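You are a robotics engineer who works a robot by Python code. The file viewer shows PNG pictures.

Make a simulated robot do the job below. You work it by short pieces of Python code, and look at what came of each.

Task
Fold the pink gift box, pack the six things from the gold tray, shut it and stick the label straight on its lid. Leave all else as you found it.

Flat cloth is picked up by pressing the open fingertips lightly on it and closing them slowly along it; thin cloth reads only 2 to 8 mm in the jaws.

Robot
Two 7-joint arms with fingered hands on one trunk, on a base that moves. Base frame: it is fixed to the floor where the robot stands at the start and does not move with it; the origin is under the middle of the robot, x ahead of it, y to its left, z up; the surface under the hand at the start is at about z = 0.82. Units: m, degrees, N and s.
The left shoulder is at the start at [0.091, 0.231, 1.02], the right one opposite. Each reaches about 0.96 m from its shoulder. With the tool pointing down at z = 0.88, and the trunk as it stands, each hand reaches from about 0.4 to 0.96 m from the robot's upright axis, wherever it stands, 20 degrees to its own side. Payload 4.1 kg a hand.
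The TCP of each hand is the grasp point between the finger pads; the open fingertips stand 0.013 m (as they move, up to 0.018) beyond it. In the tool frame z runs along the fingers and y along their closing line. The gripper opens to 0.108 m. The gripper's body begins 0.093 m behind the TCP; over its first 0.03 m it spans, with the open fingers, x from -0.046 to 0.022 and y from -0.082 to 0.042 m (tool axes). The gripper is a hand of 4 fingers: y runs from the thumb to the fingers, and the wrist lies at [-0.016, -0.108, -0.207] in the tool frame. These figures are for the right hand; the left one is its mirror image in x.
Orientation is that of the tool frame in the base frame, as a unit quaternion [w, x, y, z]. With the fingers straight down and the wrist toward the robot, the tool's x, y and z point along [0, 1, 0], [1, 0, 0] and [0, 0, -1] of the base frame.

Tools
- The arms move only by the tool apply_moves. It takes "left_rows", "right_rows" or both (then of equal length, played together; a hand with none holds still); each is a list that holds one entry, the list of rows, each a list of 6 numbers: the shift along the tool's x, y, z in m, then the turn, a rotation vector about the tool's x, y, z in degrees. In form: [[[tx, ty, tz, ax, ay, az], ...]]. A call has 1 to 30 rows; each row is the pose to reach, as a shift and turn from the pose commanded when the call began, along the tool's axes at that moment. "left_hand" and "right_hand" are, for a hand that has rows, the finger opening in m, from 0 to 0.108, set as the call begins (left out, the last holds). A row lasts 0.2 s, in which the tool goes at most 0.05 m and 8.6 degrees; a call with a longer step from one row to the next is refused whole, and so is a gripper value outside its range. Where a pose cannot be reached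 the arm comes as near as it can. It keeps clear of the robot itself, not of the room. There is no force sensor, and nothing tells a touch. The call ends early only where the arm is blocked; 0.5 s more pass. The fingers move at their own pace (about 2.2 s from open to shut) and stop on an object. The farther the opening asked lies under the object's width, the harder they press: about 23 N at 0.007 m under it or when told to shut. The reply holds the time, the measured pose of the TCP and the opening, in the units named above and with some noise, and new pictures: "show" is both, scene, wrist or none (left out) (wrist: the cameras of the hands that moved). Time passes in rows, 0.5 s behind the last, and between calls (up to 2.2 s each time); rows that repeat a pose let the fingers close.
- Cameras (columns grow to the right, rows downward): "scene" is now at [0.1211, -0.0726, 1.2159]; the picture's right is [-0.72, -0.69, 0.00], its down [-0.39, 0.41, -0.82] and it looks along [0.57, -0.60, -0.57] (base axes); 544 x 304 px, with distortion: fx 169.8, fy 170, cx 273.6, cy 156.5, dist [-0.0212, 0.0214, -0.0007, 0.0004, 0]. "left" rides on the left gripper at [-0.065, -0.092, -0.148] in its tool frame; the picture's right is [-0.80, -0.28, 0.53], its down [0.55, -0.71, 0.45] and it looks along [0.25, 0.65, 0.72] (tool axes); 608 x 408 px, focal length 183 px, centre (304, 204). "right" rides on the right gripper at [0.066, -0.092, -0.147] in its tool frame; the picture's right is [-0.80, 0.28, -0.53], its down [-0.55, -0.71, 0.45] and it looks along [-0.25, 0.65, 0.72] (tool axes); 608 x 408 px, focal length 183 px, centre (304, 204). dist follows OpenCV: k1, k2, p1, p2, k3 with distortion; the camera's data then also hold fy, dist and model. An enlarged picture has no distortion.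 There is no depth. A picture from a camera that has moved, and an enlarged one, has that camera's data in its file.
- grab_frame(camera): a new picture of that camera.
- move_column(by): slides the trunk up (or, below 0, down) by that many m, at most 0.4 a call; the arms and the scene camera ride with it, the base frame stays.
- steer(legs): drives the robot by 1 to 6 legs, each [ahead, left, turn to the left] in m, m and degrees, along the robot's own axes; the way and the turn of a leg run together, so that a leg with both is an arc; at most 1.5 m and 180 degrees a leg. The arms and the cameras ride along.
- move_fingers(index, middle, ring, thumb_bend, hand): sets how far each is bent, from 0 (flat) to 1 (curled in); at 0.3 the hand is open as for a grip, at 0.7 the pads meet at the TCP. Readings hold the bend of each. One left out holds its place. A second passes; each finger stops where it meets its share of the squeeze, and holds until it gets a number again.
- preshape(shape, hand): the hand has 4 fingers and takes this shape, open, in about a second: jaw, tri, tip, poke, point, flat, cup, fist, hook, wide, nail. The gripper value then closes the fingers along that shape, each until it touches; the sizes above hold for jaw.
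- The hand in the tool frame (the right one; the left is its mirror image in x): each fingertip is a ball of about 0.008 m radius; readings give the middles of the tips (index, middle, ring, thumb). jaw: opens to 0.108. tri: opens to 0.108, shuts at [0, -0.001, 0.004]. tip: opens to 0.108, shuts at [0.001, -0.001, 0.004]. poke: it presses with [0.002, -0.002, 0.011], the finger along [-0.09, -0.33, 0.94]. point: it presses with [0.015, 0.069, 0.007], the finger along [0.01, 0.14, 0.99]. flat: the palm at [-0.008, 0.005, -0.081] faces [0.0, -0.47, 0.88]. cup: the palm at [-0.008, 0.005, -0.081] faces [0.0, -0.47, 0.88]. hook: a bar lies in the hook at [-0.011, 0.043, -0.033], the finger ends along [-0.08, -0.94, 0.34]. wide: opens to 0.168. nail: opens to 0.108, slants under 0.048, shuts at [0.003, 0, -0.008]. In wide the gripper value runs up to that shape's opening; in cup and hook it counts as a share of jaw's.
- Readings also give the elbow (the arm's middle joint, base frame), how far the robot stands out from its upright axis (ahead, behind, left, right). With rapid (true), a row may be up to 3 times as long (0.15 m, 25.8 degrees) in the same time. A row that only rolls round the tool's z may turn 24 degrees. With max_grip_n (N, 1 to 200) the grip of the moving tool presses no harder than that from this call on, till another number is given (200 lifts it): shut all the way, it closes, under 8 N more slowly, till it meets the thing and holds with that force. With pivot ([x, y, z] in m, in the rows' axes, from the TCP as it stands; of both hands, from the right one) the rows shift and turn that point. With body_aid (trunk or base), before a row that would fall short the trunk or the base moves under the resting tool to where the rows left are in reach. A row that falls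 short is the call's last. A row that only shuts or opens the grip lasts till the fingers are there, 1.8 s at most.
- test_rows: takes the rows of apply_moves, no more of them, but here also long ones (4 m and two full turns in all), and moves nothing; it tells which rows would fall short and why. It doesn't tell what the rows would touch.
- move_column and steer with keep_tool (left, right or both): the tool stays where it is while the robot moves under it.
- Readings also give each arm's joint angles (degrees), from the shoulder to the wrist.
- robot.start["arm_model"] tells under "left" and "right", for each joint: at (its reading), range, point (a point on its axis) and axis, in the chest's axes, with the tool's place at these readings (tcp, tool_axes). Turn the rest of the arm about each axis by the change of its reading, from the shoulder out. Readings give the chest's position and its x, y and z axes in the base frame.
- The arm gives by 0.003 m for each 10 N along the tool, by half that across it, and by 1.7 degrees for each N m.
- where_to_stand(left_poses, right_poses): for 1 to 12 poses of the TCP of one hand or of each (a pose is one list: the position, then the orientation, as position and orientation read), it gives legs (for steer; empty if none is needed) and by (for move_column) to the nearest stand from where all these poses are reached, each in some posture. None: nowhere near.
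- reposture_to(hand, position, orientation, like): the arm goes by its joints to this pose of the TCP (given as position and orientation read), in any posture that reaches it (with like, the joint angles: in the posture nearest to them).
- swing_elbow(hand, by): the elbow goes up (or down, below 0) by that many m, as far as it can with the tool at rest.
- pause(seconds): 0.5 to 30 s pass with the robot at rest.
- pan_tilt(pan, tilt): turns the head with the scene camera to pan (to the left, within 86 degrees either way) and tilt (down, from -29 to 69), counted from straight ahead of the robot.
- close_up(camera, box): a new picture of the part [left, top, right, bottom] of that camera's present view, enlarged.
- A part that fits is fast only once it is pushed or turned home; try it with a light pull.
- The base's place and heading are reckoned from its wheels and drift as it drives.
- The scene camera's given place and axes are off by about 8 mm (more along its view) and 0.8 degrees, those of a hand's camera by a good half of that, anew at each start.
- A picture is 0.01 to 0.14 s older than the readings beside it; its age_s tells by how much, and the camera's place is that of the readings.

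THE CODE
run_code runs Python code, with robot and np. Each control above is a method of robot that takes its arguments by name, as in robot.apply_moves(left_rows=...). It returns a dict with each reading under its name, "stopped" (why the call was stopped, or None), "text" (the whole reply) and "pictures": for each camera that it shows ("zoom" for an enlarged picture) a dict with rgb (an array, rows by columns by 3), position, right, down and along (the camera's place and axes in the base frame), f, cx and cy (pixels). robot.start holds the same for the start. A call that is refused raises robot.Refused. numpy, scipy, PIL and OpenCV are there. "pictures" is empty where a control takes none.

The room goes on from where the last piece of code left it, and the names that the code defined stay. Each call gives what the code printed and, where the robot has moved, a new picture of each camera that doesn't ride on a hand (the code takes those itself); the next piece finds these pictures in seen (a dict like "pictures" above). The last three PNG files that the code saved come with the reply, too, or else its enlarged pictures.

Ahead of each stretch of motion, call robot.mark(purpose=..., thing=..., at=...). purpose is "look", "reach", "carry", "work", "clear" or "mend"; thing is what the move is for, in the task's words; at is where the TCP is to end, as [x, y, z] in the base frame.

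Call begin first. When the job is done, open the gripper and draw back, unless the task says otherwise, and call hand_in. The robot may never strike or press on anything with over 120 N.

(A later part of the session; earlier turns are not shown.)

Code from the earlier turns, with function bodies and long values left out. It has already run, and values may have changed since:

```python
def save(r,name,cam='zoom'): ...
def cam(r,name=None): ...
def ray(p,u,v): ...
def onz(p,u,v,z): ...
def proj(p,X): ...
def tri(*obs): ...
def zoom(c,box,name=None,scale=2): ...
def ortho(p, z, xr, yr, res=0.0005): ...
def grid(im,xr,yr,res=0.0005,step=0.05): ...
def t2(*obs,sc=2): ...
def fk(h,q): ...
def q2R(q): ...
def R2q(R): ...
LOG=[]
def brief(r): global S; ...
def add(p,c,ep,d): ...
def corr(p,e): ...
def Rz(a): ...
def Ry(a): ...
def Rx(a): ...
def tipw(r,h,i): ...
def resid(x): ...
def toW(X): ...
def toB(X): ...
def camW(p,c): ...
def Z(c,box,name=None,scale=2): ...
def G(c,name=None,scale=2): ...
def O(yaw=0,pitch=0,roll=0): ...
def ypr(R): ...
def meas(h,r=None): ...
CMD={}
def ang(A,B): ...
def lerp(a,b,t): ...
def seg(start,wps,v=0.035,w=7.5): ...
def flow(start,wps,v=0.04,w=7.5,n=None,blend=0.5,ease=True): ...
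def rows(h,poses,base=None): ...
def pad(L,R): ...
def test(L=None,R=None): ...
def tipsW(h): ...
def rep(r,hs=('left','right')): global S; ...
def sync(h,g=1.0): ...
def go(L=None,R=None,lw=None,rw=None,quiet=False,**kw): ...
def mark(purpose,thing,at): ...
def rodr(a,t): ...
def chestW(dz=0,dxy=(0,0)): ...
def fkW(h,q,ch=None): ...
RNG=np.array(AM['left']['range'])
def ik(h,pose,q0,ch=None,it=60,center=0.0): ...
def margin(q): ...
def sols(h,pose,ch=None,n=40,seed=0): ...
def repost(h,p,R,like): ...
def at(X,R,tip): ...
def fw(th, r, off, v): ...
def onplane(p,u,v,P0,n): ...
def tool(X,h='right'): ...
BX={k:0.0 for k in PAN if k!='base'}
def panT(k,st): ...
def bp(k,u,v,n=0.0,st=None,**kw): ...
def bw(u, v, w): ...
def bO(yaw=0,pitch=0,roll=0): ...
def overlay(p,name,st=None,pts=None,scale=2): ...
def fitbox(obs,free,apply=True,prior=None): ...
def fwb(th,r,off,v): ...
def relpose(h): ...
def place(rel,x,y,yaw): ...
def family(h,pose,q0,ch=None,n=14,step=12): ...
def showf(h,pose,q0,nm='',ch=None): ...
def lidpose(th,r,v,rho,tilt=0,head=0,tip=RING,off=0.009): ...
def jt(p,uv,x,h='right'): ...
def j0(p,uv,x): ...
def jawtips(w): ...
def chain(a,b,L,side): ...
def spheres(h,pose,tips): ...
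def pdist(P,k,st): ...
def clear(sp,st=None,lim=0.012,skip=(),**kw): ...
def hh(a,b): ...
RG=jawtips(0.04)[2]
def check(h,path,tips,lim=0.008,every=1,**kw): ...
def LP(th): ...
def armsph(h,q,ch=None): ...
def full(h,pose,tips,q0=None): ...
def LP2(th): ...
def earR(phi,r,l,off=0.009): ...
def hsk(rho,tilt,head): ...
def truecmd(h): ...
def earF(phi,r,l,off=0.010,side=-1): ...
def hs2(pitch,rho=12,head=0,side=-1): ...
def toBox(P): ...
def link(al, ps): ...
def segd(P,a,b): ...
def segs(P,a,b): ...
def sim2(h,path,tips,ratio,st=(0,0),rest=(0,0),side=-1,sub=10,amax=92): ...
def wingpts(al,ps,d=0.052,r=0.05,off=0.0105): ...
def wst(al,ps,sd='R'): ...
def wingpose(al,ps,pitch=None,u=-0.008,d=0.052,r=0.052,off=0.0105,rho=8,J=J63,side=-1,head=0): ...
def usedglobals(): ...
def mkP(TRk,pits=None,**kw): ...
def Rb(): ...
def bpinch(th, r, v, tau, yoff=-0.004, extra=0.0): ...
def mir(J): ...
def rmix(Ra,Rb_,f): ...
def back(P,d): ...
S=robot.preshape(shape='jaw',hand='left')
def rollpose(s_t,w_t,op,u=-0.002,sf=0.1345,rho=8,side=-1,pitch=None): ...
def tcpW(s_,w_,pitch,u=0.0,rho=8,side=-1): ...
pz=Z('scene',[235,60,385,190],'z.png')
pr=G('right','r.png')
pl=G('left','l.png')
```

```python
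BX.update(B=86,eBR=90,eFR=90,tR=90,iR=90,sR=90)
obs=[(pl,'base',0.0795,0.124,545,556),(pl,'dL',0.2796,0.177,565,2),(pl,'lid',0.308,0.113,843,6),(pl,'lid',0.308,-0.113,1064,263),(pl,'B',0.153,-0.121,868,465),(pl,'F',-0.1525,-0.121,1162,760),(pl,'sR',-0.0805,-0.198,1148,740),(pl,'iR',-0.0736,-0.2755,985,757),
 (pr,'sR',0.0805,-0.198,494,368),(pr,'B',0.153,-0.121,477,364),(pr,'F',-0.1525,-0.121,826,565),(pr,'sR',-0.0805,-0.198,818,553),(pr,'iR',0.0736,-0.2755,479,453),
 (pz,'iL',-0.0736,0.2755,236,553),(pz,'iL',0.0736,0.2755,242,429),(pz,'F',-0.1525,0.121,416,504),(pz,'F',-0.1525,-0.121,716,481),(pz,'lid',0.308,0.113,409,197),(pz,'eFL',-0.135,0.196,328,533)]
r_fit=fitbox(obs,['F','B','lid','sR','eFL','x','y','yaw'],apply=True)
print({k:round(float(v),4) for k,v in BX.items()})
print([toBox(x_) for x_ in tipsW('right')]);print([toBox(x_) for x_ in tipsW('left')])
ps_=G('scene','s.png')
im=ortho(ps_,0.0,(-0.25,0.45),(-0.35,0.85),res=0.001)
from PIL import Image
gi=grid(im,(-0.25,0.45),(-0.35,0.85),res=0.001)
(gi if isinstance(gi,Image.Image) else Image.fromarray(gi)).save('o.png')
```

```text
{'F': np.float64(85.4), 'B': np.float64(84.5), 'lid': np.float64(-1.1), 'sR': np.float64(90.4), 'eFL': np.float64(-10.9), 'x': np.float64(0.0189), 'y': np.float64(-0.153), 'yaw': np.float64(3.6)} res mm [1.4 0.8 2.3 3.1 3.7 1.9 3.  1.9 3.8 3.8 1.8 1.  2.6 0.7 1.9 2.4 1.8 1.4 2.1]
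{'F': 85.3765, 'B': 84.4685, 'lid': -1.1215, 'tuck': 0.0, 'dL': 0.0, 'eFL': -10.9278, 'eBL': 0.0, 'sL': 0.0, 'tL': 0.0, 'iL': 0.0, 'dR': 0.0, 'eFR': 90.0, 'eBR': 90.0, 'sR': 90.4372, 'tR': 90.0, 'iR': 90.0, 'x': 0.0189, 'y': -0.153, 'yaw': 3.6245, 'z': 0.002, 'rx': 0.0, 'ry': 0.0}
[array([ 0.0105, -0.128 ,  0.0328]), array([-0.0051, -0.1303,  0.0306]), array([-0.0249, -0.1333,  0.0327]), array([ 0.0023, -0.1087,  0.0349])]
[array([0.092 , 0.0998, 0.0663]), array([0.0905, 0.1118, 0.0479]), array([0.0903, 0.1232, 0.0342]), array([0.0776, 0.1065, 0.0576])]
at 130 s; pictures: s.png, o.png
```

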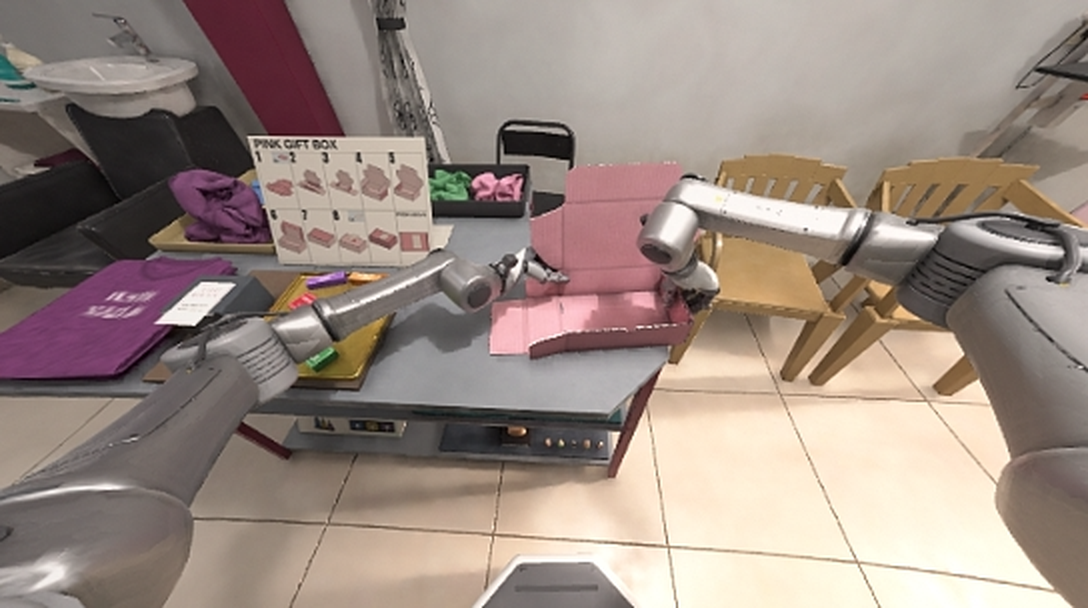

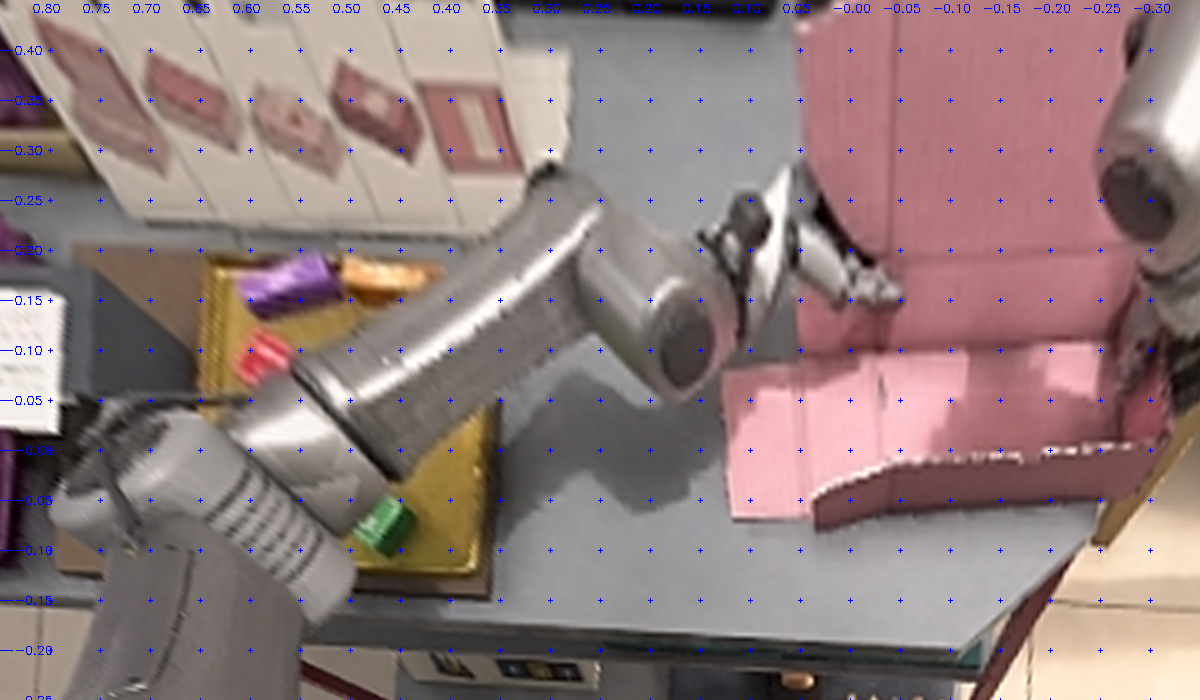

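```python
BX0=dict(BX)
print(RG if np.size(RG)<40 else '', RNG if np.size(RNG)<40 else '')
qL=np.array(S['left_joint angles']); qR=np.array(S['right_joint angles'])
print(qL,qR)
for y_,x_ in ((-0.10,0.025),(-0.06,0.025),(-0.06,0.0),(-0.02,0.0)):
    BX.update(x=x_,y=y_,yaw=3.6)
    print('box',x_,y_)
    for nm,P in (('start',tcpW(0.27,0.07,-70,side=1)),('up',tcpW(0.15,0.09,-75,side=1)),('90',tcpW(0.104,0.075,-30,side=1)),('120',tcpW(0.103,0.05,-19,side=1)),('end',tcpW(0.1235,0.036,-8,side=1))):
        showf('left',P,np.array([50,50,-55,80,-110,80,-70.]),nm)
BX.update(BX0)
```

```text
8 elb [-0.15  0.31  0.34]
    [ 87.  33. -91.  80. -99.  86. -19.] m 29 elb [-0.14  0.29  0.39]
    [  97.   31. -106.   80.  -88.   75.  -18.] m 40 elb [-0.14  0.27  0.44]
    [ 105.   27. -121.   80.  -76.   64.  -20.] m 26 elb [-0.15  0.23  0.49]
    [ 113.   22. -135.   81.  -63.   54.  -24.] m 12 elb [-0.16  0.19  0.52]
end
    [  71.   26.  -65.   78. -126.  114.  -26.] m 1 elb [-0.15  0.29  0.28]
    [  79.   28.  -80.   77. -113.  104.  -21.] m 11 elb [-0.14  0.28  0.33]
    [  88.   28.  -95.   76. -101.   94.  -18.] m 21 elb [-0.14  0.26  0.39]
    [  97.   26. -110.   76.  -89.   83.  -18.] m 32 elb [-0.14  0.24  0.43]
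    [ 105.   22. -124.   76.  -76.   72.  -19.] m 23 elb [-0.14  0.2   0.48]
    [ 112.   16. -138.   76.  -63.   62.  -23.] m 9 elb [-0.16  0.15  0.51]
box 0.0 -0.06
start
    [  24.   22.   17.   93. -127.  113.  -81.] m 2 elb [-0.35  0.36  0.06]
    [  23.   32.    5.   92. -115.  102.  -74.] m 13 elb [-0.36  0.42  0.09]
    [  24.   43.   -8.   91. -104.   90.  -70.] m 25 elb [-0.36  0.47  0.13]
    [ 27.  54. -21.  91. -94.  78. -68.] m 37 elb [-0.36  0.51  0.18]
    [ 33.  62. -37.  92. -84.  66. -69.] m 49 elb [-0.35  0.54  0.24]
    [ 41.  69. -53.  92. -75.  56. -71.] m 52 elb [-0.34  0.55  0.29]
    [ 51.  73. -70.  93. -66.  48. -74.] m 51 elb [-0.33  0.55  0.33]
    [ 62.  75. -86.  94. -57.  40. -79.] m 50 elb [-0.32  0.55  0.37]
    [  72.   75. -102.   96.  -46.   34.  -86.] m 45 elb [-0.3   0.54  0.4 ]
    [  82.   74. -117.   98.  -34.   28.  -96.] m 30 elb [-0.29  0.53  0.43]
    [  89.   73. -129.  100.  -20.   24. -107.] m 18 elb [-0.28  0.51  0.46]
    [  96.   70. -139.  103.   -5.   21. -120.] m 8 elb [-0.27  0.5   0.48]
up
    [  27.   10.   13.   97. -133.  112.  -74.] m 3 elb [-0.33  0.28  0.05]
    [  27.   21.    2.   96. -121.  102.  -66.] m 13 elb [-0.33  0.34  0.07]
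    [  29.   32.  -11.   95. -110.   90.  -61.] m 25 elb [-0.32  0.4   0.1 ]
    [  33.   42.  -24.   94. -100.   78.  -57.] m 37 elb [-0.31  0.45  0.15]
    [ 39.  51. -39.  95. -91.  66. -56.] m 49 elb [-0.3   0.49  0.2 ]
    [ 47.  58. -54.  95. -82.  54. -57.] m 49 elb [-0.29  0.5   0.26]
    [ 57.  63. -70.  96. -73.  44. -59.] m 48 elb [-0.27  0.51  0.31]
    [ 67.  65. -86.  97. -63.  35. -64.] m 47 elb [-0.26  0.5   0.35]
    [  76.   65. -101.   98.  -51.   28.  -72.] m 46 elb [-0.25  0.5   0.39]
    [  84.   64. -113.  100.  -37.   22.  -83.] m 34 elb [-0.24  0.48  0.42]
    [  89.   63. -123.  103.  -22.   17.  -96.] m 24 elb [-0.23  0.47  0.45]
    [  94.   62. -130.  106.   -6.   13. -111.] m 17 elb [-0.23  0.46  0.46]
    [  97.   60. -134.  109.   11.   11. -126.] m 13 elb [-0.22  0.45  0.48]
    [ 100.   59. -137.  113.   28.    9. -142.] m 10 elb [-0.22  0.44  0.49]
    [ 102.   58. -139.  115.   46.    8. -157.] m 8 elb [-0.22  0.43  0.5 ]
90
    [  57.   30.  -43.   93. -128.  112.  -31.] m 3 elb [-0.19  0.34  0.22]
    [  65.   36.  -56.   92. -116.  102.  -24.] m 13 elb [-0.18  0.36  0.28]
    [  75.   40.  -71.   92. -107.   91.  -20.] m 24 elb [-0.16  0.36  0.34]
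    [ 85.  41. -87.  92. -97.  80. -18.] m 35 elb [-0.16  0.35  0.4 ]
    [  96.   41. -102.   91.  -88.   68.  -17.] m 45 elb [-0.15  0.33  0.46]
    [ 105.   37. -117.   92.  -78.   57.  -19.] m 30 elb [-0.16  0.29  0.51]
    [ 114.   32. -131.   92.  -67.   45.  -23.] m 16 elb [-0.17  0.25  0.55]
    [ 120.   27. -143.   93.  -53.   36.  -30.] m 4 elb [-0.18  0.21  0.57]
120
    [  68.   30.  -61.   87. -121.  109.  -23.] m 6 elb [-0.16  0.32  0.28]
    [  77.   33.  -76.   86. -110.   98.  -18.] m 17 elb [-0.15  0.32  0.33]
    [ 87.  34. -91.  86. -99.  87. -15.] m 28 elb [-0.14  0.3   0.39]
    [  97.   32. -106.   85.  -89.   76.  -14.] m 39 elb [-0.14  0.28  0.45]
    [ 106.   28. -120.   86.  -78.   64.  -15.] m 27 elb [-0.15  0.24  0.49]
    [ 114.   23. -134.   86.  -65.   53.  -19.] m 13 elb [-0.16  0.19  0.53]
    [ 120.   17. -146.   87.  -51.   43.  -26.] m 1 elb [-0.17  0.15  0.55]
end
    [  70.   27.  -66.   83. -124.  115.  -22.] m 0 elb [-0.16  0.29  0.28]
    [  79.   29.  -80.   82. -112.  105.  -17.] m 10 elb [-0.14  0.29  0.33]
    [  88.   29.  -95.   81. -100.   94.  -14.] m 21 elb [-0.14  0.27  0.39]
    [  98.   27. -110.   81.  -89.   83.  -13.] m 32 elb [-0.14  0.24  0.44]
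    [ 106.   22. -124.   81.  -77.   71.  -15.] m 23 elb [-0.14  0.2   0.48]
    [ 114.   16. -137.   82.  -64.   61.  -18.] m 10 elb [-0.16  0.15  0.52]
box 0.0 -0.02
start
    [  23.   26.   19.   90. -125.  113.  -84.] m 2 elb [-0.35  0.39  0.07]
    [  22.   36.    7.   89. -112.  102.  -78.] m 13 elb [-0.37  0.44  0.1 ]
    [  23.   47.   -6.   88. -101.   90.  -75.] m 25 elb [-0.37  0.49  0.14]
    [ 26.  57. -20.  88. -90.  78. -74.] m 37 elb [-0.37  0.53  0.19]
    [ 31.  65. -36.  89. -80.  67. -75.] m 48 elb [-0.37  0.55  0.25]
    [ 39.  72. -52.  90. -70.  57. -77.] m 54 elb [-0.36  0.56  0.29]
    [ 49.  76. -69.  91. -61.  49. -82.] m 53 elb [-0.35  0.56  0.34]
    [ 60.  78. -86.  92. -52.  42. -87.] m 52 elb [-0.34  0.56  0.37]
    [  71.   78. -102.   94.  -42.   37.  -94.] m 45 elb [-0.32  0.55  0.4 ]
    [  80.   77. -117.   95.  -30.   32. -103.] m 30 elb [-0.31  0.54  0.43]
    [  89.   75. -130.   98.  -17.   28. -113.] m 17 elb [-0.3   0.53  0.46]
    [  96.   73. -141.  101.   -2.   25. -126.] m 6 elb [-0.28  0.51  0.48]
up
    [  27.   14.   15.   96. -129.  113.  -76.] m 2 elb [-0.33  0.31  0.05]
    [  26.   24.    4.   94. -118.  102.  -69.] m 13 elb [-0.34  0.37  0.07]
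    [  27.   36.   -9.   93. -107.   90.  -64.] m 25 elb [-0.33  0.43  0.11]
    [ 31.  46. -22.  93. -97.  78. -62.] m 37 elb [-0.33  0.47  0.16]
    [ 37.  55. -37.  93. -87.  66. -61.] m 49 elb [-0.32  0.51  0.21]
    [ 45.  62. -53.  94. -78.  55. -63.] m 50 elb [-0.31  0.52  0.27]
    [ 54.  66. -69.  95. -68.  45. -66.] m 49 elb [-0.3   0.53  0.31]
    [ 64.  69. -85.  96. -58.  37. -72.] m 48 elb [-0.28  0.52  0.36]
    [  74.   69. -100.   98.  -47.   30.  -80.] m 46 elb [-0.27  0.52  0.39]
    [  82.   69. -113.  100.  -33.   24.  -90.] m 34 elb [-0.26  0.5   0.42]
    [  89.   67. -124.  102.  -19.   20. -103.] m 23 elb [-0.25  0.49  0.45]
    [  94.   65. -132.  106.   -3.   17. -117.] m 15 elb [-0.25  0.48  0.47]
    [  98.   64. -138.  109.   14.   15. -132.] m 9 elb [-0.24  0.47  0.49]
    [ 102.   61. -143.  112.   31.   13. -147.] m 4 elb [-0.23  0.45  0.5 ]
    [ 106.   59. -147.  114.   49.   14. -162.] m 0 elb [-0.22  0.43  0.52]
90
    [ 119.   31. -144.   95.  -56.   35.  -32.] m 3 elb [-0.18  0.24  0.58]
    [ 113.   37. -132.   94.  -69.   45.  -24.] m 15 elb [-0.17  0.29  0.55]
    [ 105.   43. -118.   94.  -80.   56.  -21.] m 29 elb [-0.17  0.33  0.51]
    [  95.   46. -103.   94.  -90.   67.  -20.] m 44 elb [-0.17  0.36  0.46]
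    [ 84.  47. -87.  94. -98.  79. -20.] m 36 elb [-0.17  0.39  0.4 ]
    [  73.   45.  -71.   95. -106.   90.  -23.] m 25 elb [-0.18  0.4   0.34]
    [  64.   41.  -56.   95. -115.  101.  -27.] m 14 elb [-0.19  0.39  0.28]
    [  55.   35.  -42.   96. -126.  111.  -33.] m 4 elb [-0.2   0.38  0.22]
120
    [  66.   35.  -61.   91. -121.  108.  -25.] m 7 elb [-0.17  0.35  0.28]
    [  76.   38.  -76.   90. -110.   97.  -20.] m 18 elb [-0.16  0.35  0.34]
    [  86.   39.  -91.   89. -100.   86.  -17.] m 29 elb [-0.15  0.34  0.4 ]
    [  96.   37. -106.   89.  -91.   75.  -15.] m 40 elb [-0.15  0.31  0.45]
    [ 105.   33. -121.   89.  -81.   63.  -16.] m 26 elb [-0.15  0.27  0.5 ]
    [ 113.   28. -135.   89.  -69.   52.  -20.] m 12 elb [-0.16  0.23  0.54]
end
    [  68.   32.  -65.   87. -125.  115.  -24.] m 0 elb [-0.16  0.33  0.28]
    [  77.   34.  -80.   86. -113.  105.  -19.] m 10 elb [-0.15  0.33  0.34]
    [  87.   34.  -95.   85. -102.   94.  -15.] m 21 elb [-0.14  0.31  0.39]
    [  97.   32. -110.   85.  -92.   82.  -14.] m 33 elb [-0.14  0.28  0.44]
    [ 105.   28. -124.   85.  -80.   71.  -15.] m 23 elb [-0.15  0.24  0.49]
    [ 113.   21. -138.   85.  -68.   59.  -18.] m 9 elb [-0.16  0.19  0.52]
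at 130 s; pictures: none, as the robot has not moved
```

```python
cL,cR=CMD['left'],CMD['right']
def sh(P,d): return (P[0]+np.array(d),P[1])
wl=[sh(cL,[0,0.003,0.011]),sh(cL,[0.002,0.036,0.016]),sh(cL,[0.003,0.070,0.012]),sh(cL,[0.003,0.073,0.003])]
wr=[sh(cR,[0,-0.001,0.008]),sh(cR,[0.002,0.031,0.012]),sh(cR,[0.003,0.065,0.008]),sh(cR,[0.003,0.068,-0.003])]
paL=flow(cL,wl,v=0.014,n=9); paR=flow(cR,wr,v=0.014,n=9)
for a_,b_ in zip(paL,paR): print(np.round(a_[0]-cL[0],4),np.round(b_[0]-cR[0],4))
t=test(L=paL,R=paR)
if 'short' not in t['text']:
    mark('carry','pink gift box (fully onto the table)',paR[-1][0])
    go(L=paL,R=paR)
    BX.update(x=BX['x']+0.003,y=BX['y']+0.071)
    pz=Z('scene',[215,60,375,190],'z.png'); pr=G('right','r.png'); pl=G('left','l.png')
    overlay(pr,'r.png'); overlay(pl,'l.png'); overlay(pz,'z.png')
```

```text
[0.     0.0016 0.0059] [ 0.     -0.0004  0.0059]
[0.0004 0.0101 0.0121] [0.0006 0.0091 0.0093]
[0.0011 0.0211 0.0137] [0.0013 0.0198 0.0105]
[0.0017 0.0322 0.0148] [0.0018 0.0305 0.011 ]
[0.0022 0.0434 0.0148] [0.0023 0.0413 0.0107]
[0.0025 0.0546 0.0138] [0.0026 0.052  0.0095]
[0.0029 0.0657 0.0125] [0.0029 0.0626 0.0077]
[0.003  0.0718 0.0067] [0.003  0.067  0.0006]
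[0.003 0.073 0.003] [ 0.003  0.068 -0.003]
every row is in reach
left fingertips at the last pose, as now bent (base frame): [[0.655, -0.577, 0.886], [0.655, -0.564, 0.867], [0.656, -0.553, 0.853], [0.642, -0.568, 0.877]]
right fingertips at the last pose, as now bent (base frame): [[0.555, -0.797, 0.85], [0.54, -0.797, 0.848], [0.519, -0.798, 0.85], [0.548, -0.776, 0.852]]
t 132.2 stopped None chest z 1.1947
  l [0.0993 0.0327 0.0587] [ -0.4   3.7 -58.9] err mm [-0.3  1.4  1.3] deg 0.2 w 0.0 jaw [0.7, 0.71, 0.71, 0.68]
     tips [[-0.01, 0.0039, 0.0045], [0.0106, 0.0031, 0.0029], [0.0283, 0.0023, 0.0002], [-0.0005, -0.0088, 0.0026]] q [48.3, 46.0, -63.5, 78.9, -81.6, 8.8, -144.3] elb [-0.26  0.44  0.22]
  r [ 0.0344 -0.2092  0.0349] [-85.8  -5.    7.8] err mm [1.8 0.8 1.9] deg 0.3 w 0.004 jaw [0.71, 0.72, 0.71, 0.55]
     tips [[0.0098, -0.0012, 0.0036], [-0.0075, -0.001, 0.0021], [-0.0277, 0.0049, -0.0015], [-0.0014, -0.0206, 0.0016]] q [72.3, 42.8, -75.6, 85.7, -122.1, 102.2, -35.4] elb [-0.17 -0.41  0.33]
at 132 s; pictures: scene, r.png, l.png, z.png
```

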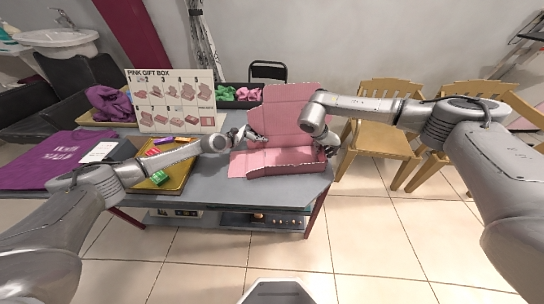

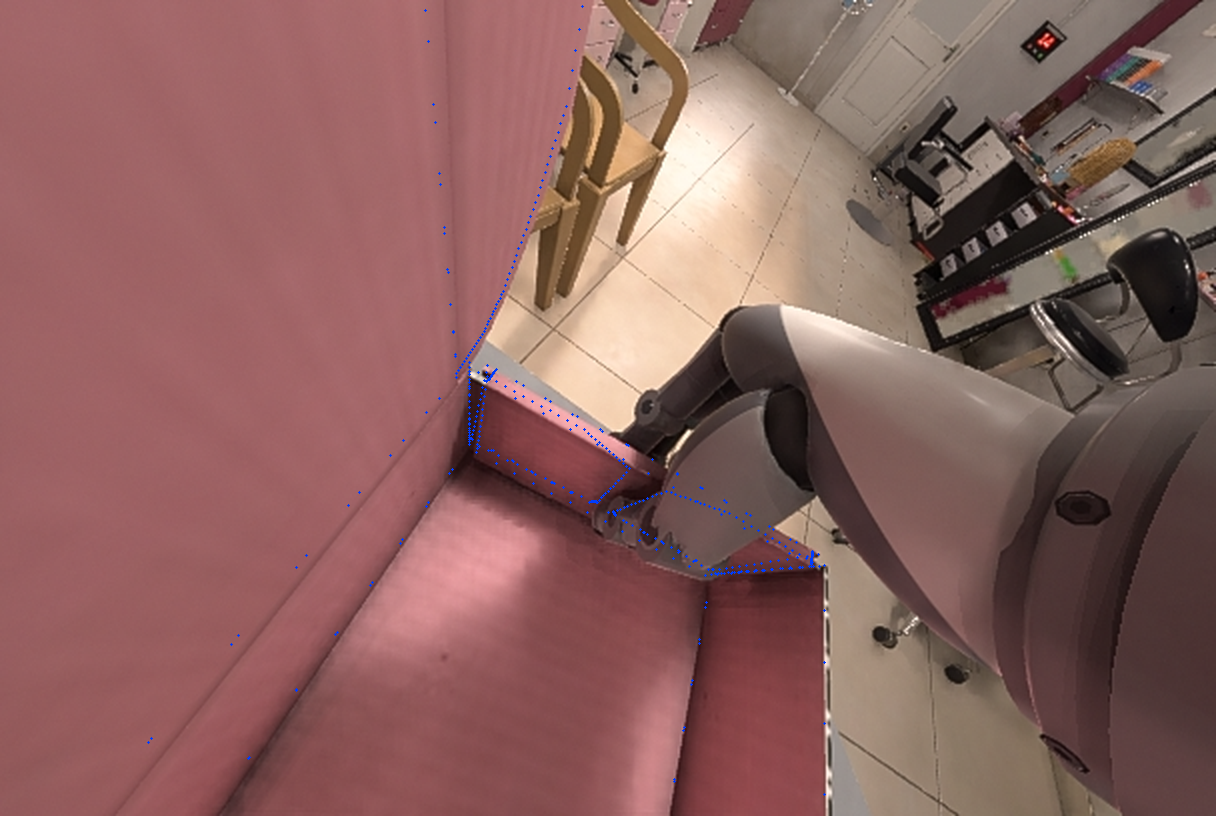

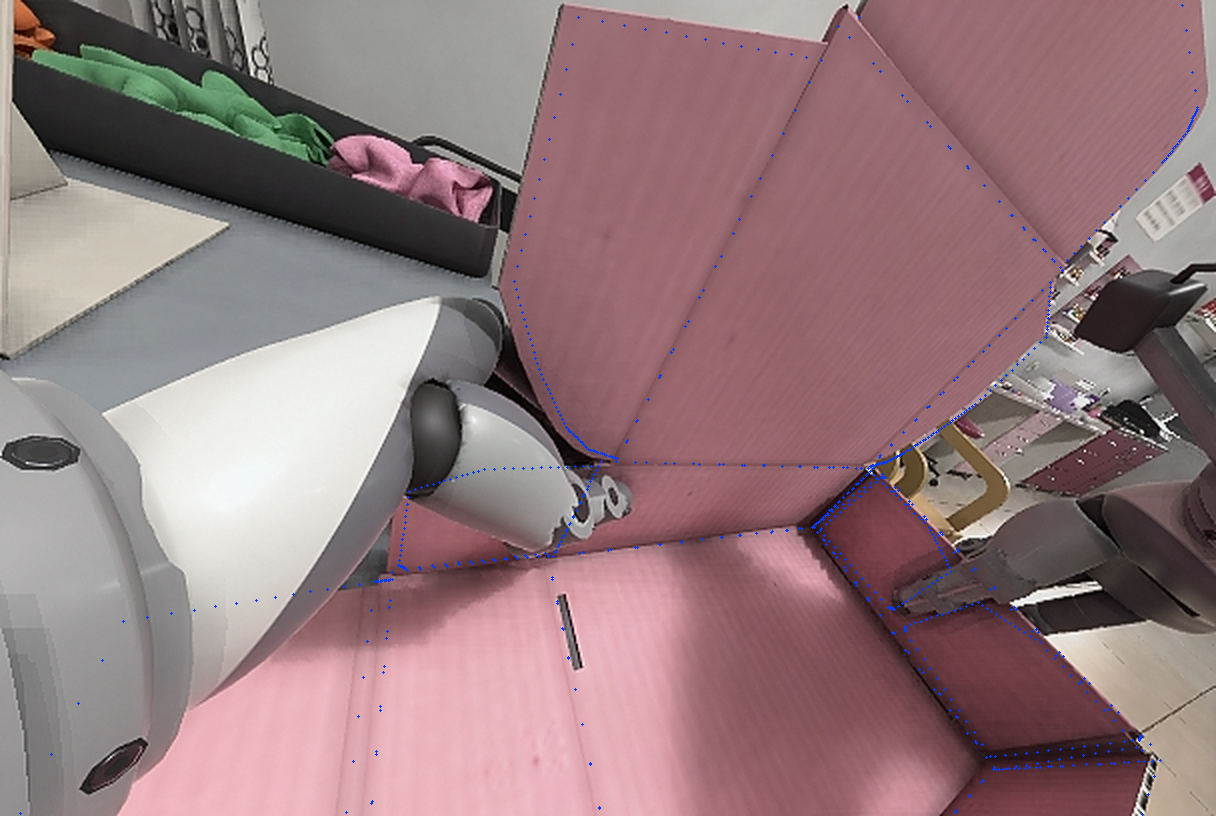

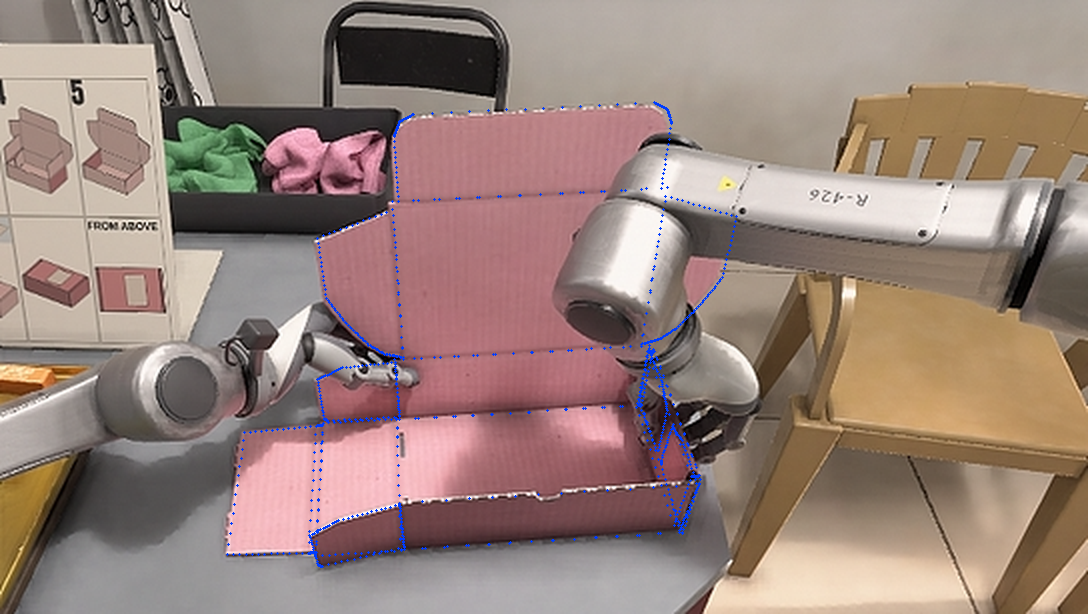

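```python
def widetips(w):
    if w<=0.108: return mir(jawtips(w))
    f=(w-0.108)/0.06
    J=mir(jawtips(0.108)); J[:,1]=np.sign(J[:,1])*(w/2+0.0075); J[:,2]+=-0.021*f**1.5; J[3,0]+=0.004*f
    return J
def Rear(tau,yaw=0,pit=0):
    ta=np.radians(tau); y_=np.array([1.,0,0]); z_=np.array([0,-np.cos(ta),-np.sin(ta)])
    return Rb()@Rz(yaw)@Ry(pit)@np.column_stack([np.cross(y_,z_),y_,z_])
def earreq(sp,which,phi0):
    # least angle of a left ear that leaves the hand's spheres outside
    sg=1 if which=='B' else -1; th=np.radians(BX[which]); best=(phi0,'')
    d_=np.array([sg*np.cos(th),0,np.sin(th)]); n_=np.array([-sg*np.sin(th),0,np.cos(th)])
    for nm,c,rad in sp:
        cb=toBox(c)-np.array([sg*0.0795,0.121,0.001]); r_h=cb@d_; a_=cb[1]; b_=cb@n_
        rho_=np.hypot(a_,b_); ths=np.degrees(np.arctan2(b_,a_))
        top=np.interp(rho_,[0,0.05,0.075],[0.0705,0.0675,0.0555])
        dz=max(0,r_h-top,0.0035-r_h)
        if dz>=rad+0.00125: continue
        re=np.sqrt((rad+0.00125)**2-dz**2)
        if rho_>0.075+re or rho_<re: continue
        if rho_**2-re**2<=0.075**2: dphi=np.degrees(np.arcsin(re/rho_))
        else: dphi=np.degrees(np.arccos(np.clip((rho_**2+0.075**2-re**2)/(2*rho_*0.075),-1,1)))
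        if ths-dphi>phi0+8: 
            continue
        if ths+dphi>best[0]: best=(ths+dphi,nm+('!' if ths>phi0+3 else '')+'@%.0f'%(rho_*1000))
    return best
def earsim(path,ops,pB=0,pF=-11,sub=4,tipsf=widetips,verbose=True):
    prev=None; q=np.array(S['left_joint angles']); rB,rF=pB,pF
    for i,(P,op) in enumerate(zip(path,ops)):
        for k in range(1,sub+1):
            if prev is None: Pk,ok=P,op
            else: f=k/sub; Pk=(prev[0][0]*(1-f)+P[0]*f,rmix(prev[0][1],P[1],f)); ok=prev[1]*(1-f)+op*f
            sp=spheres('left',Pk,tipsf(ok))
            for it in range(2):
                nB,wB=earreq(sp,'B',pB); nF,wF=earreq(sp,'F',pF)
                if it==0 or nB>pB: wB0=wB
                if it==0 or nF>pF: wF0=wF
                pB,pF=nB,nF
        prev=(P,op)
        sp,q,err=full('left',P,tipsf(op),q); J=tipsf(op)
        if verbose: print(i,round(op,3),'mid',np.round(toBox(P[0]+P[1]@J[1]),3),'th',np.round(toBox(P[0]+P[1]@J[3]),3),'B %.0f %s F %.0f %s'%(pB,wB0,pF,wF0),np.round(q),'%.4f'%err,clear(sp,lim=0.008,eBL=pB,eFL=pF))
def midpose(u_,v_,w_,op,tau,yaw=0,pit=0): return at(bw(u_,v_,w_),Rear(tau,yaw,pit),widetips(op)[1])
BX.update(y=-0.0812)
cL=CMD['left']
wpsE=[midpose(0.150,0.150,0.055,0.168,33,-8),midpose(0.105,0.172,0.045,0.168,36,-18),midpose(0.07,0.170,0.040,0.168,38,-20),midpose(0.048,0.160,0.038,0.168,38,-14),midpose(0.045,0.158,0.038,0.168,38,0)]
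pa=flow(cL,wpsE,v=0.02,w=6)
print(len(pa))
earsim([cL]+pa,[0.168]*(len(pa)+1))
```

```text
12
0 0.168 mid [0.176 0.126 0.061] th [-0.006  0.13   0.054] B 0  F -11  [  48.   46.  -64.   79.  -82.    8. -144.] 0.0001 
1 0.168 mid [0.17  0.132 0.06 ] th [-0.012  0.141  0.054] B 0  F -11  [  45.   46.  -60.   79.  -78.   12. -151.] 0.0000 
2 0.168 mid [0.159 0.142 0.057] th [-0.023  0.161  0.054] B 0  F -11  [  42.   46.  -55.   80.  -74.   18. -160.] 0.0001 
3 0.168 mid [0.146 0.151 0.054] th [-0.035  0.181  0.053] B 0  F -11  [  39.   47.  -52.   81.  -70.   22. -166.] 0.0000 
4 0.168 mid [0.132 0.159 0.051] th [-0.047  0.199  0.05 ] B 0  F -11  [  37.   48.  -50.   81.  -68.   26. -171.] 0.0000 
5 0.168 mid [0.117 0.166 0.048] th [-0.059  0.216  0.047] B 0  F -11  [  31.   44.  -38.   81.  -76.   37. -172.] 0.0007 
6 0.168 mid [0.099 0.171 0.044] th [-0.074  0.229  0.044] B 1 i7@51 F -11  [  27.   40.  -28.   82.  -83.   46. -172.] 0.0042 eBL~i7(out)-1
7 0.168 mid [0.08  0.17  0.041] th [-0.092  0.232  0.041] B 26 i8@40 F -11  [  25.   41.  -28.   85.  -85.   47. -172.] 0.0011 eBL~i8(out)-1
8 0.168 mid [0.062 0.166 0.039] th [-0.112  0.223  0.039] B 50 i8@43 F -11  [  23.   42.  -29.   90.  -89.   44. -167.] 0.0000 eBL~i8(out)-1
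9 0.168 mid [0.05  0.161 0.038] th [-0.128  0.202  0.038] B 64 i8@47 F -11  [  22.   44.  -30.   96.  -98.   39. -154.] 0.0002 eFL~t1(out)2 eBL~i8(out)-1
10 0.168 mid [0.047 0.159 0.038] th [-0.134  0.182  0.038] B 67 i8@47 F 9  [  21.   44.  -31.  101. -111.   37. -139.] 0.0003 eFL~tb3(out)-1 eBL~i8(out)-1
11 0.168 mid [0.046 0.158 0.038] th [-0.137  0.166  0.038] B 68 i8@47 F 10  [  20.   42.  -29.  105. -123.   39. -127.] 0.0000 eFL~tb3(out)-1 eBL~i8(out)-1
12 0.168 mid [0.045 0.158 0.038] th [-0.138  0.16   0.038] B 68 i8@47 F 10  [  19.   41.  -28.  107. -128.   41. -123.] 0.0000 eFL~tb3(out)-0 eBL~i8(out)-1
at 132 s; pictures: none, as the robot has not moved
```

```python
wpsE=[midpose(0.150,0.150,0.050,0.168,36,-3,5),midpose(0.105,0.168,0.038,0.168,46,-4,16),midpose(0.075,0.168,0.035,0.168,52,-4,18),midpose(0.060,0.164,0.036,0.168,54,-2,10),midpose(0.058,0.163,0.038,0.168,55,0,0)]
pa=flow(cL,wpsE,v=0.02,w=6)
print(len(pa))
# closing phase
def cenpose(u_,v_,w_,op,tau):
    J=widetips(op); return at(bw(u_,v_,w_),Rear(tau),(J[1]+J[3])/2)
CL=[]
for k in range(1,13):
    op=max(0.065,0.168-0.01*k); half=op/2+0.0075
    uf=np.interp(k,[0,5,10],[0.058,0.050,0.040]); 
    CL.append((cenpose(uf-half,np.interp(k,[0,6,12],[0.163,0.158,0.135]),0.038,op,55),op))
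for v_ in (0.12,0.105,0.095,0.088): CL.append((cenpose(0,v_,0.038,0.065,55),0.065))
earsim([cL]+pa+[c_[0] for c_ in CL],[0.168]*(len(pa)+1)+[c_[1] for c_ in CL])
```

```text
11
0 0.168 mid [0.176 0.126 0.061] th [-0.006  0.13   0.054] B 0  F -11  [  48.   46.  -64.   79.  -82.    8. -144.] 0.0001 
1 0.168 mid [0.17  0.132 0.058] th [-0.013  0.138  0.057] B 0  F -11  [  50.   48.  -66.   80.  -83.   10. -141.] 0.0000 
2 0.168 mid [0.157 0.143 0.053] th [-0.025  0.152  0.063] B 0  F -11  [  52.   51.  -69.   82.  -83.   13. -137.] 0.0001 
3 0.168 mid [0.143 0.152 0.048] th [-0.039  0.164  0.07 ] B 0  F -11  [  55.   54.  -72.   85.  -85.   17. -132.] 0.0001 
4 0.168 mid [0.127 0.159 0.044] th [-0.053  0.173  0.078] B 0  F -11  [  58.   56.  -74.   87.  -87.   22. -127.] 0.0001 
5 0.168 mid [0.11  0.165 0.039] th [-0.067  0.179  0.085] B 0  F -11  [  61.   57.  -77.   89.  -88.   27. -123.] 0.0000 eBL~r5(out)6
6 0.168 mid [0.091 0.168 0.037] th [-0.083  0.182  0.09 ] B 6 i6@48 F -11  [  64.   58.  -79.   92.  -91.   30. -118.] 0.0000 eBL~i6(out)-1
7 0.168 mid [0.074 0.167 0.035] th [-0.101  0.18   0.087] B 30 i8@32 F -11  [  67.   59.  -81.   96.  -98.   32. -110.] 0.0000 eBL~i8(out)-1
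8 0.168 mid [0.064 0.165 0.036] th [-0.116  0.174  0.072] B 49 i8@34 F -11  [  68.   59.  -82.  102. -115.   32.  -94.] 0.0000 eFL~t2(out)3 eBL~i8(out)-1
9 0.168 mid [0.06  0.164 0.037] th [-0.122  0.169  0.056] B 55 i8@36 F 8 t0!@56 [  65.   59.  -79.  107. -131.   36.  -83.] 0.0001 eFL~t0(out)-2 eBL~i8(out)-1
10 0.168 mid [0.059 0.163 0.038] th [-0.124  0.166  0.044] B 57 i8@37 F 22 tb3@57 [  62.   58.  -76.  110. -141.   39.  -78.] 0.0000 eFL~tb3(out)-2 eBL~i8(out)-1
11 0.168 mid [0.058 0.163 0.038] th [-0.125  0.165  0.038] B 59 i8@37 F 23 tb3@56 [  60.   58.  -75.  111. -145.   41.  -76.] 0.0000 eFL~tb3(out)-1 eBL~i8(out)-1
12 0.158 mid [0.056 0.162 0.038] th [-0.117  0.163  0.038] B 62 i8@37 F 24  [  61.   58.  -75.  111. -144.   40.  -77.] 0.0001 eFL~tb3(out)-2 eBL~i8(out)-1
13 0.148 mid [0.055 0.161 0.038] th [-0.108  0.162  0.038] B 63 i8@38 F 24  [  61.   58.  -75.  111. -143.   40.  -77.] 0.0001 eFL~tb3(out)-0 eBL~i8(out)-1
14 0.138 mid [0.053 0.161 0.037] th [-0.1    0.16   0.039] B 65 i8@39 F 24 t0@57 [  62.   59.  -75.  110. -142.   39.  -78.] 0.0001 eFL~t0(out)-1 eBL~i8(out)-1
15 0.128 mid [0.052 0.16  0.037] th [-0.091  0.159  0.039] B 67 i8@40 F 28 t0@59 [  62.   59.  -75.  110. -141.   39.  -78.] 0.0001 eFL~t0(out)-2 eBL~i8(out)-1
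16 0.118 mid [0.05  0.159 0.037] th [-0.083  0.158  0.039] B 69 i8@41 F 30 t0@61 [  63.   59.  -76.  109. -141.   38.  -79.] 0.0001 eFL~t0(out)-2 eBL~i8(out)-1
17 0.108 mid [0.048 0.159 0.037] th [-0.075  0.157  0.039] B 70 i8@42 F 35 t1@54 [  63.   59.  -76.  109. -140.   38.  -79.] 0.0000 eFL~t1(out)-1 eBL~i8(out)-1
18 0.098 mid [0.046 0.155 0.037] th [-0.067  0.153  0.039] B 76 i8@42 F 42 t1@53 [  63.   58.  -76.  108. -140.   38.  -79.] 0.0000 eFL~t1(out)-1 eBL~i8(out)-1
19 0.088 mid [0.044 0.152 0.036] th [-0.059  0.149  0.04 ] B 81 i8@43 F 55 t3@36 [  64.   58.  -76.  107. -140.   38.  -80.] 0.0000 eFL~t3(out)-1 eBL~i8(out)-1
20 0.078 mid [0.042 0.148 0.036] th [-0.051  0.145  0.04 ] B 86 i8@43 F 67 t3@39 [  64.   57.  -76.  107. -139.   38.  -80.] 0.0000 eFL~t3(out)-1 eBL~i8(out)-1
21 0.068 mid [0.04  0.145 0.036] th [-0.043  0.141  0.04 ] B 91 i8@45 F 76 t3@44 [  64.   56.  -76.  106. -139.   38.  -80.] 0.0000 eFL~t3(out)-1 eBL~i8(out)-1
22 0.065 mid [0.04  0.141 0.036] th [-0.04   0.137  0.04 ] B 96 i8@44 F 82 t3@45 [  64.   56.  -76.  105. -139.   38.  -80.] 0.0000 eFL~t3(out)-1 eBL~i8(out)-1
23 0.065 mid [0.04  0.137 0.036] th [-0.04   0.133  0.04 ] B 101 i8@44 F 87 t3@44 [  64.   55.  -76.  105. -139.   38.  -80.] 0.0000 eFL~t3(out)-1 eBL~i8(out)-1
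24 0.065 mid [0.04  0.122 0.036] th [-0.04   0.118  0.04 ] B 119 i8@46 F 107 t3@43 [  65.   53.  -76.  105. -140.   40.  -79.] 0.0002 eFL~t3(out)-1 eBL~i8(out)-1
25 0.065 mid [0.04  0.107 0.036] th [-0.04   0.103  0.04 ] B 134 i8@52 F 125 t3@46 [  65.   51.  -75.  104. -141.   42.  -78.] 0.0002 eFL~t3(out)-1 eBL~i8(out)-1
26 0.065 mid [0.04  0.097 0.036] th [-0.04   0.093  0.04 ] B 141 i8@59 F 134 t3@51 [  65.   50.  -75.  104. -141.   43.  -78.] 0.0001 eFL~t3(out)-1 eBL~i8(out)-1
27 0.065 mid [0.04  0.09  0.036] th [-0.04   0.086  0.04 ] B 145 i8@64 F 139 t3@55 [  65.   49.  -75.  104. -142.   43.  -77.] 0.0001 eFL~t3(out)-1 eBL~i8(out)-1
at 132 s; pictures: none, as the robot has not moved
```

```python
mark('clear','back wall of the pink gift box',CMD['left'][0])
S=robot.preshape(shape='wide',hand='left'); rep(S)
pz=Z('scene',[215,60,375,190],'z.png'); pr=G('right','r.png'); pl=G('left','l.png')
overlay(pl,'l.png')
```

```text
t 133.2 stopped None chest z 1.1944
  l [0.1007 0.0336 0.0568] [ -0.4   3.7 -58.9] err mm [ 1.1  2.2 -0.6] deg 0.2 w 0.1459 wide [0.16, 0.16, 0.15, 0.0]
     tips [[-0.0088, 0.0862, -0.0142], [0.0081, 0.0886, -0.015], [0.0285, 0.0863, -0.0173], [0.0085, -0.0729, -0.0054]] q [48.2, 45.9, -63.6, 78.8, -81.7, 8.8, -144.3] elb [-0.26  0.44  0.22]
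  r [ 0.0351 -0.2092  0.0336] [-85.4  -4.9   7.7] err mm [2.5 0.8 0.6] deg 0.3 w 0.0036 jaw [0.71, 0.72, 0.71, 0.56]
     tips [[0.0088, -0.0016, 0.0042], [-0.0131, -0.0017, 0.0029], [-0.0277, 0.0049, -0.0015], [-0.0004, -0.0206, 0.0024]] q [72.4, 42.8, -75.6, 85.8, -122.2, 102.1, -35.4] elb [-0.17 -0.41  0.33]
at 134 s; pictures: scene, z.png, r.png, l.png
```

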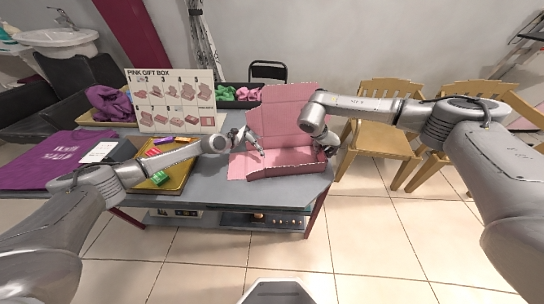

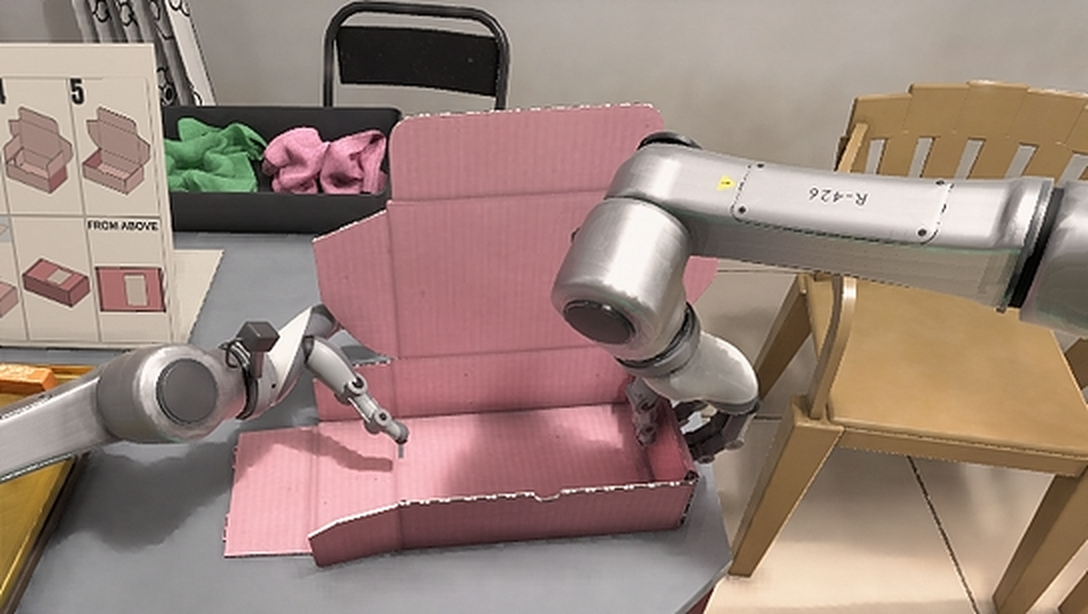

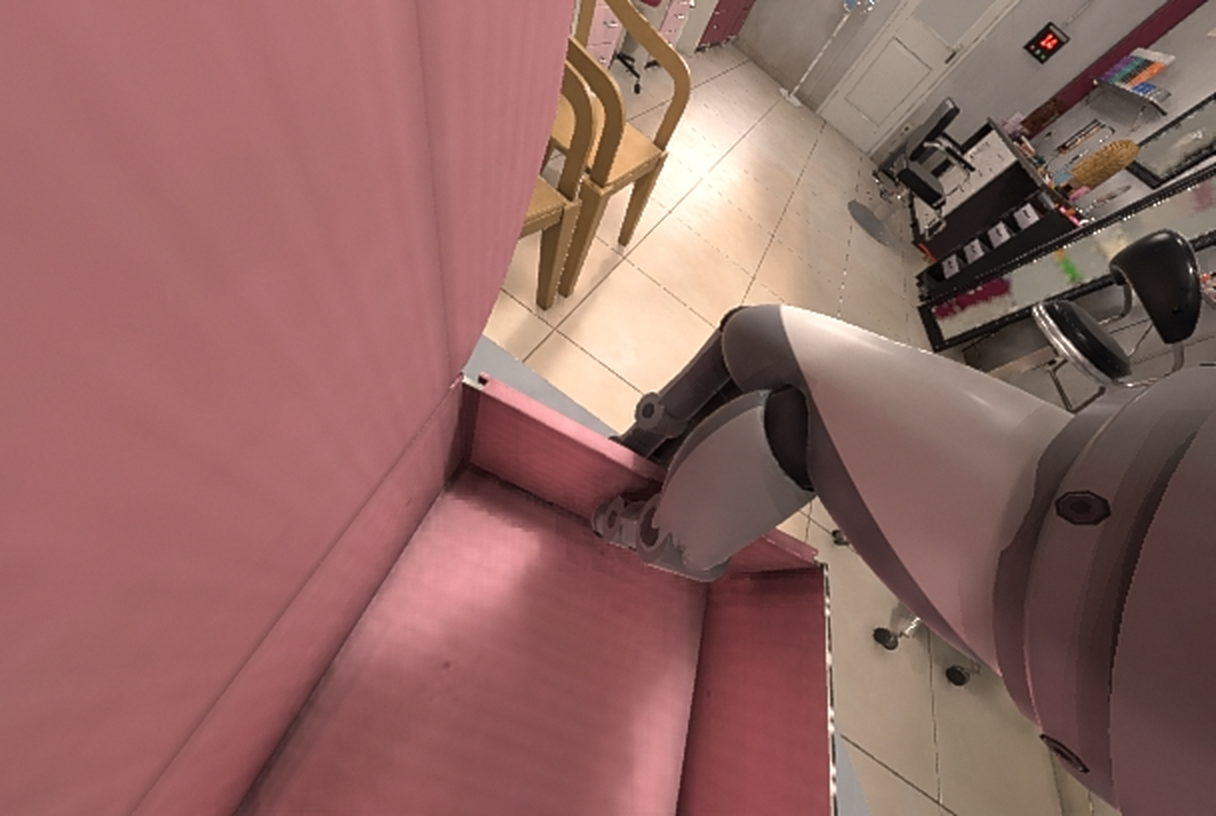

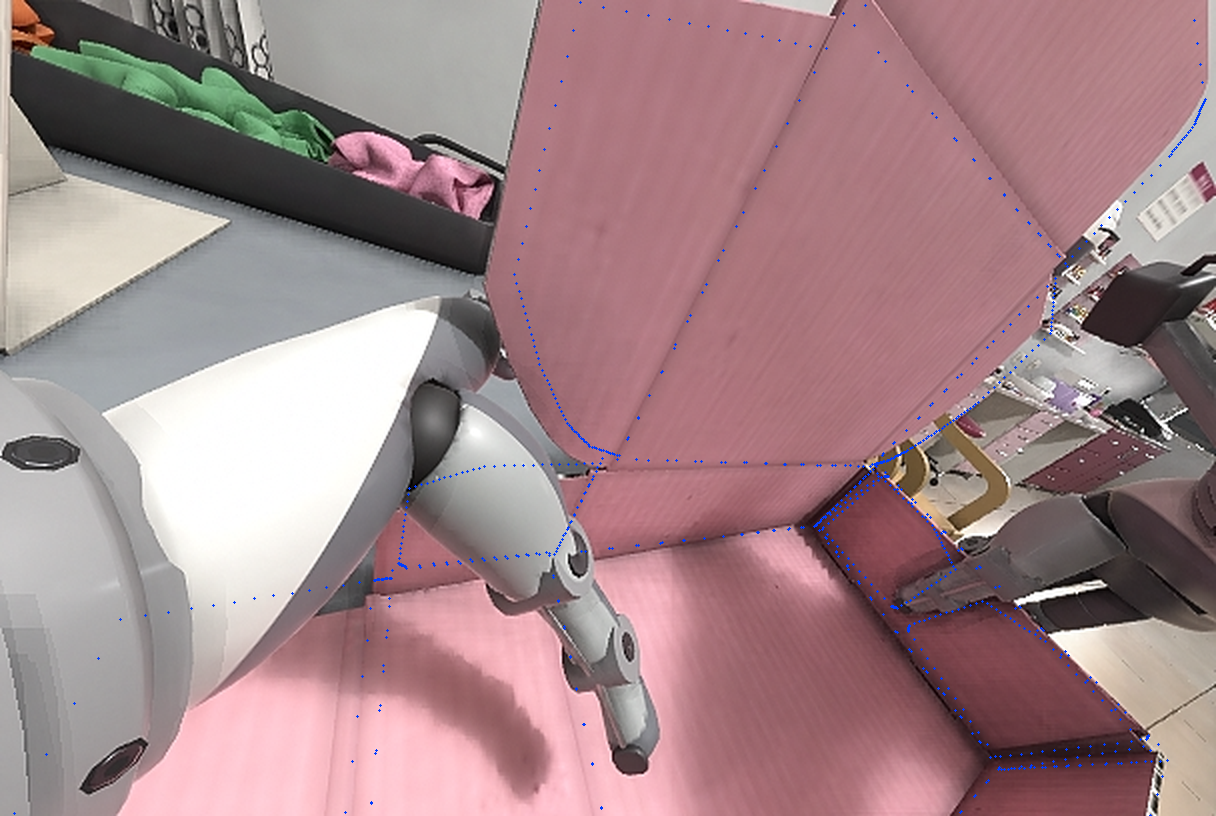

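```python
t=test(L=[CMD['left']])
import re,ast
tp=np.array(ast.literal_eval(re.search(r'\(base frame\): (\[\[.*\]\])',t['text']).group(1)))
JW=np.array([CMD['left'][1].T@(toW(p_)-CMD['left'][0]) for p_ in tp]); print(JW)
obs=[(pl,'base',0.0795,-0.124,808,523),(pl,'lid',0.308,-0.113,1051,249),(pl,'B',0.153,-0.121,865,464),(pl,'F',-0.1525,-0.121,1163,757),(pl,'sR',-0.0805,-0.198,1150,738),(pl,'iR',-0.0736,-0.2755,988,757),(pl,'B',0.153,0.121,592,470),(pl,'sL',0.0805,0.198,367,595),(pl,'dL',0.222,0.177,486,275),
 (pr,'sR',0.0805,-0.198,484,375),(pr,'B',0.153,-0.121,464,372),(pr,'F',-0.1525,-0.121,826,564),(pr,'sR',-0.0805,-0.198,818,553),(pr,'iR',0.0736,-0.2755,470,465),
 (pz,'iL',-0.0736,0.2755,224,557),(pz,'iL',0.0736,0.2755,240,433),(pz,'F',-0.1525,0.121,397,505),(pz,'F',-0.1525,-0.121,697,480),(pz,'lid',0.308,0.113,388,201),(pz,'eFL',-0.135,0.196,308,538),(pz,'eFL',-0.085,0.196,318,566)]
r_fit=fitbox(obs,['F','B','lid','sR','eFL','x','y','yaw'],apply=True)
print({k:round(float(v),4) for k,v in BX.items()})
```

```text
every row is in reach
left fingertips at the last pose, as now bent (base frame): [[0.742, -0.565, 0.897], [0.745, -0.556, 0.883], [0.747, -0.543, 0.868], [0.564, -0.538, 0.874]]
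[[-0.0077  0.0907 -0.0192]
 [ 0.0092  0.0922 -0.0198]
 [ 0.0288  0.0922 -0.0233]
 [ 0.0103 -0.0899 -0.0165]]
{'F': np.float64(85.8), 'B': np.float64(84.9), 'lid': np.float64(-4.4), 'sR': np.float64(89.8), 'eFL': np.float64(-8.7), 'x': np.float64(0.0207), 'y': np.float64(-0.0778), 'yaw': np.float64(4.9)} res mm [2.6 4.6 3.8 0.8 0.7 1.  2.2 5.1 2.2 3.  2.  2.  0.9 3.7 3.8 4.9 0.6 2.3 3.3 1.6 2.9]
{'F': 85.8292, 'B': 84.8684, 'lid': -4.3527, 'tuck': 0.0, 'dL': 0.0, 'eFL': -8.7326, 'eBL': 0.0, 'sL': 0.0, 'tL': 0.0, 'iL': 0.0, 'dR': 0.0, 'eFR': 90.0, 'eBR': 90.0, 'sR': 89.8102, 'tR': 90.0, 'iR': 90.0, 'x': 0.0207, 'y': -0.0778, 'yaw': 4.9091, 'z': 0.002, 'rx': 0.0, 'ry': 0.0}
at 134 s; pictures: scene
```

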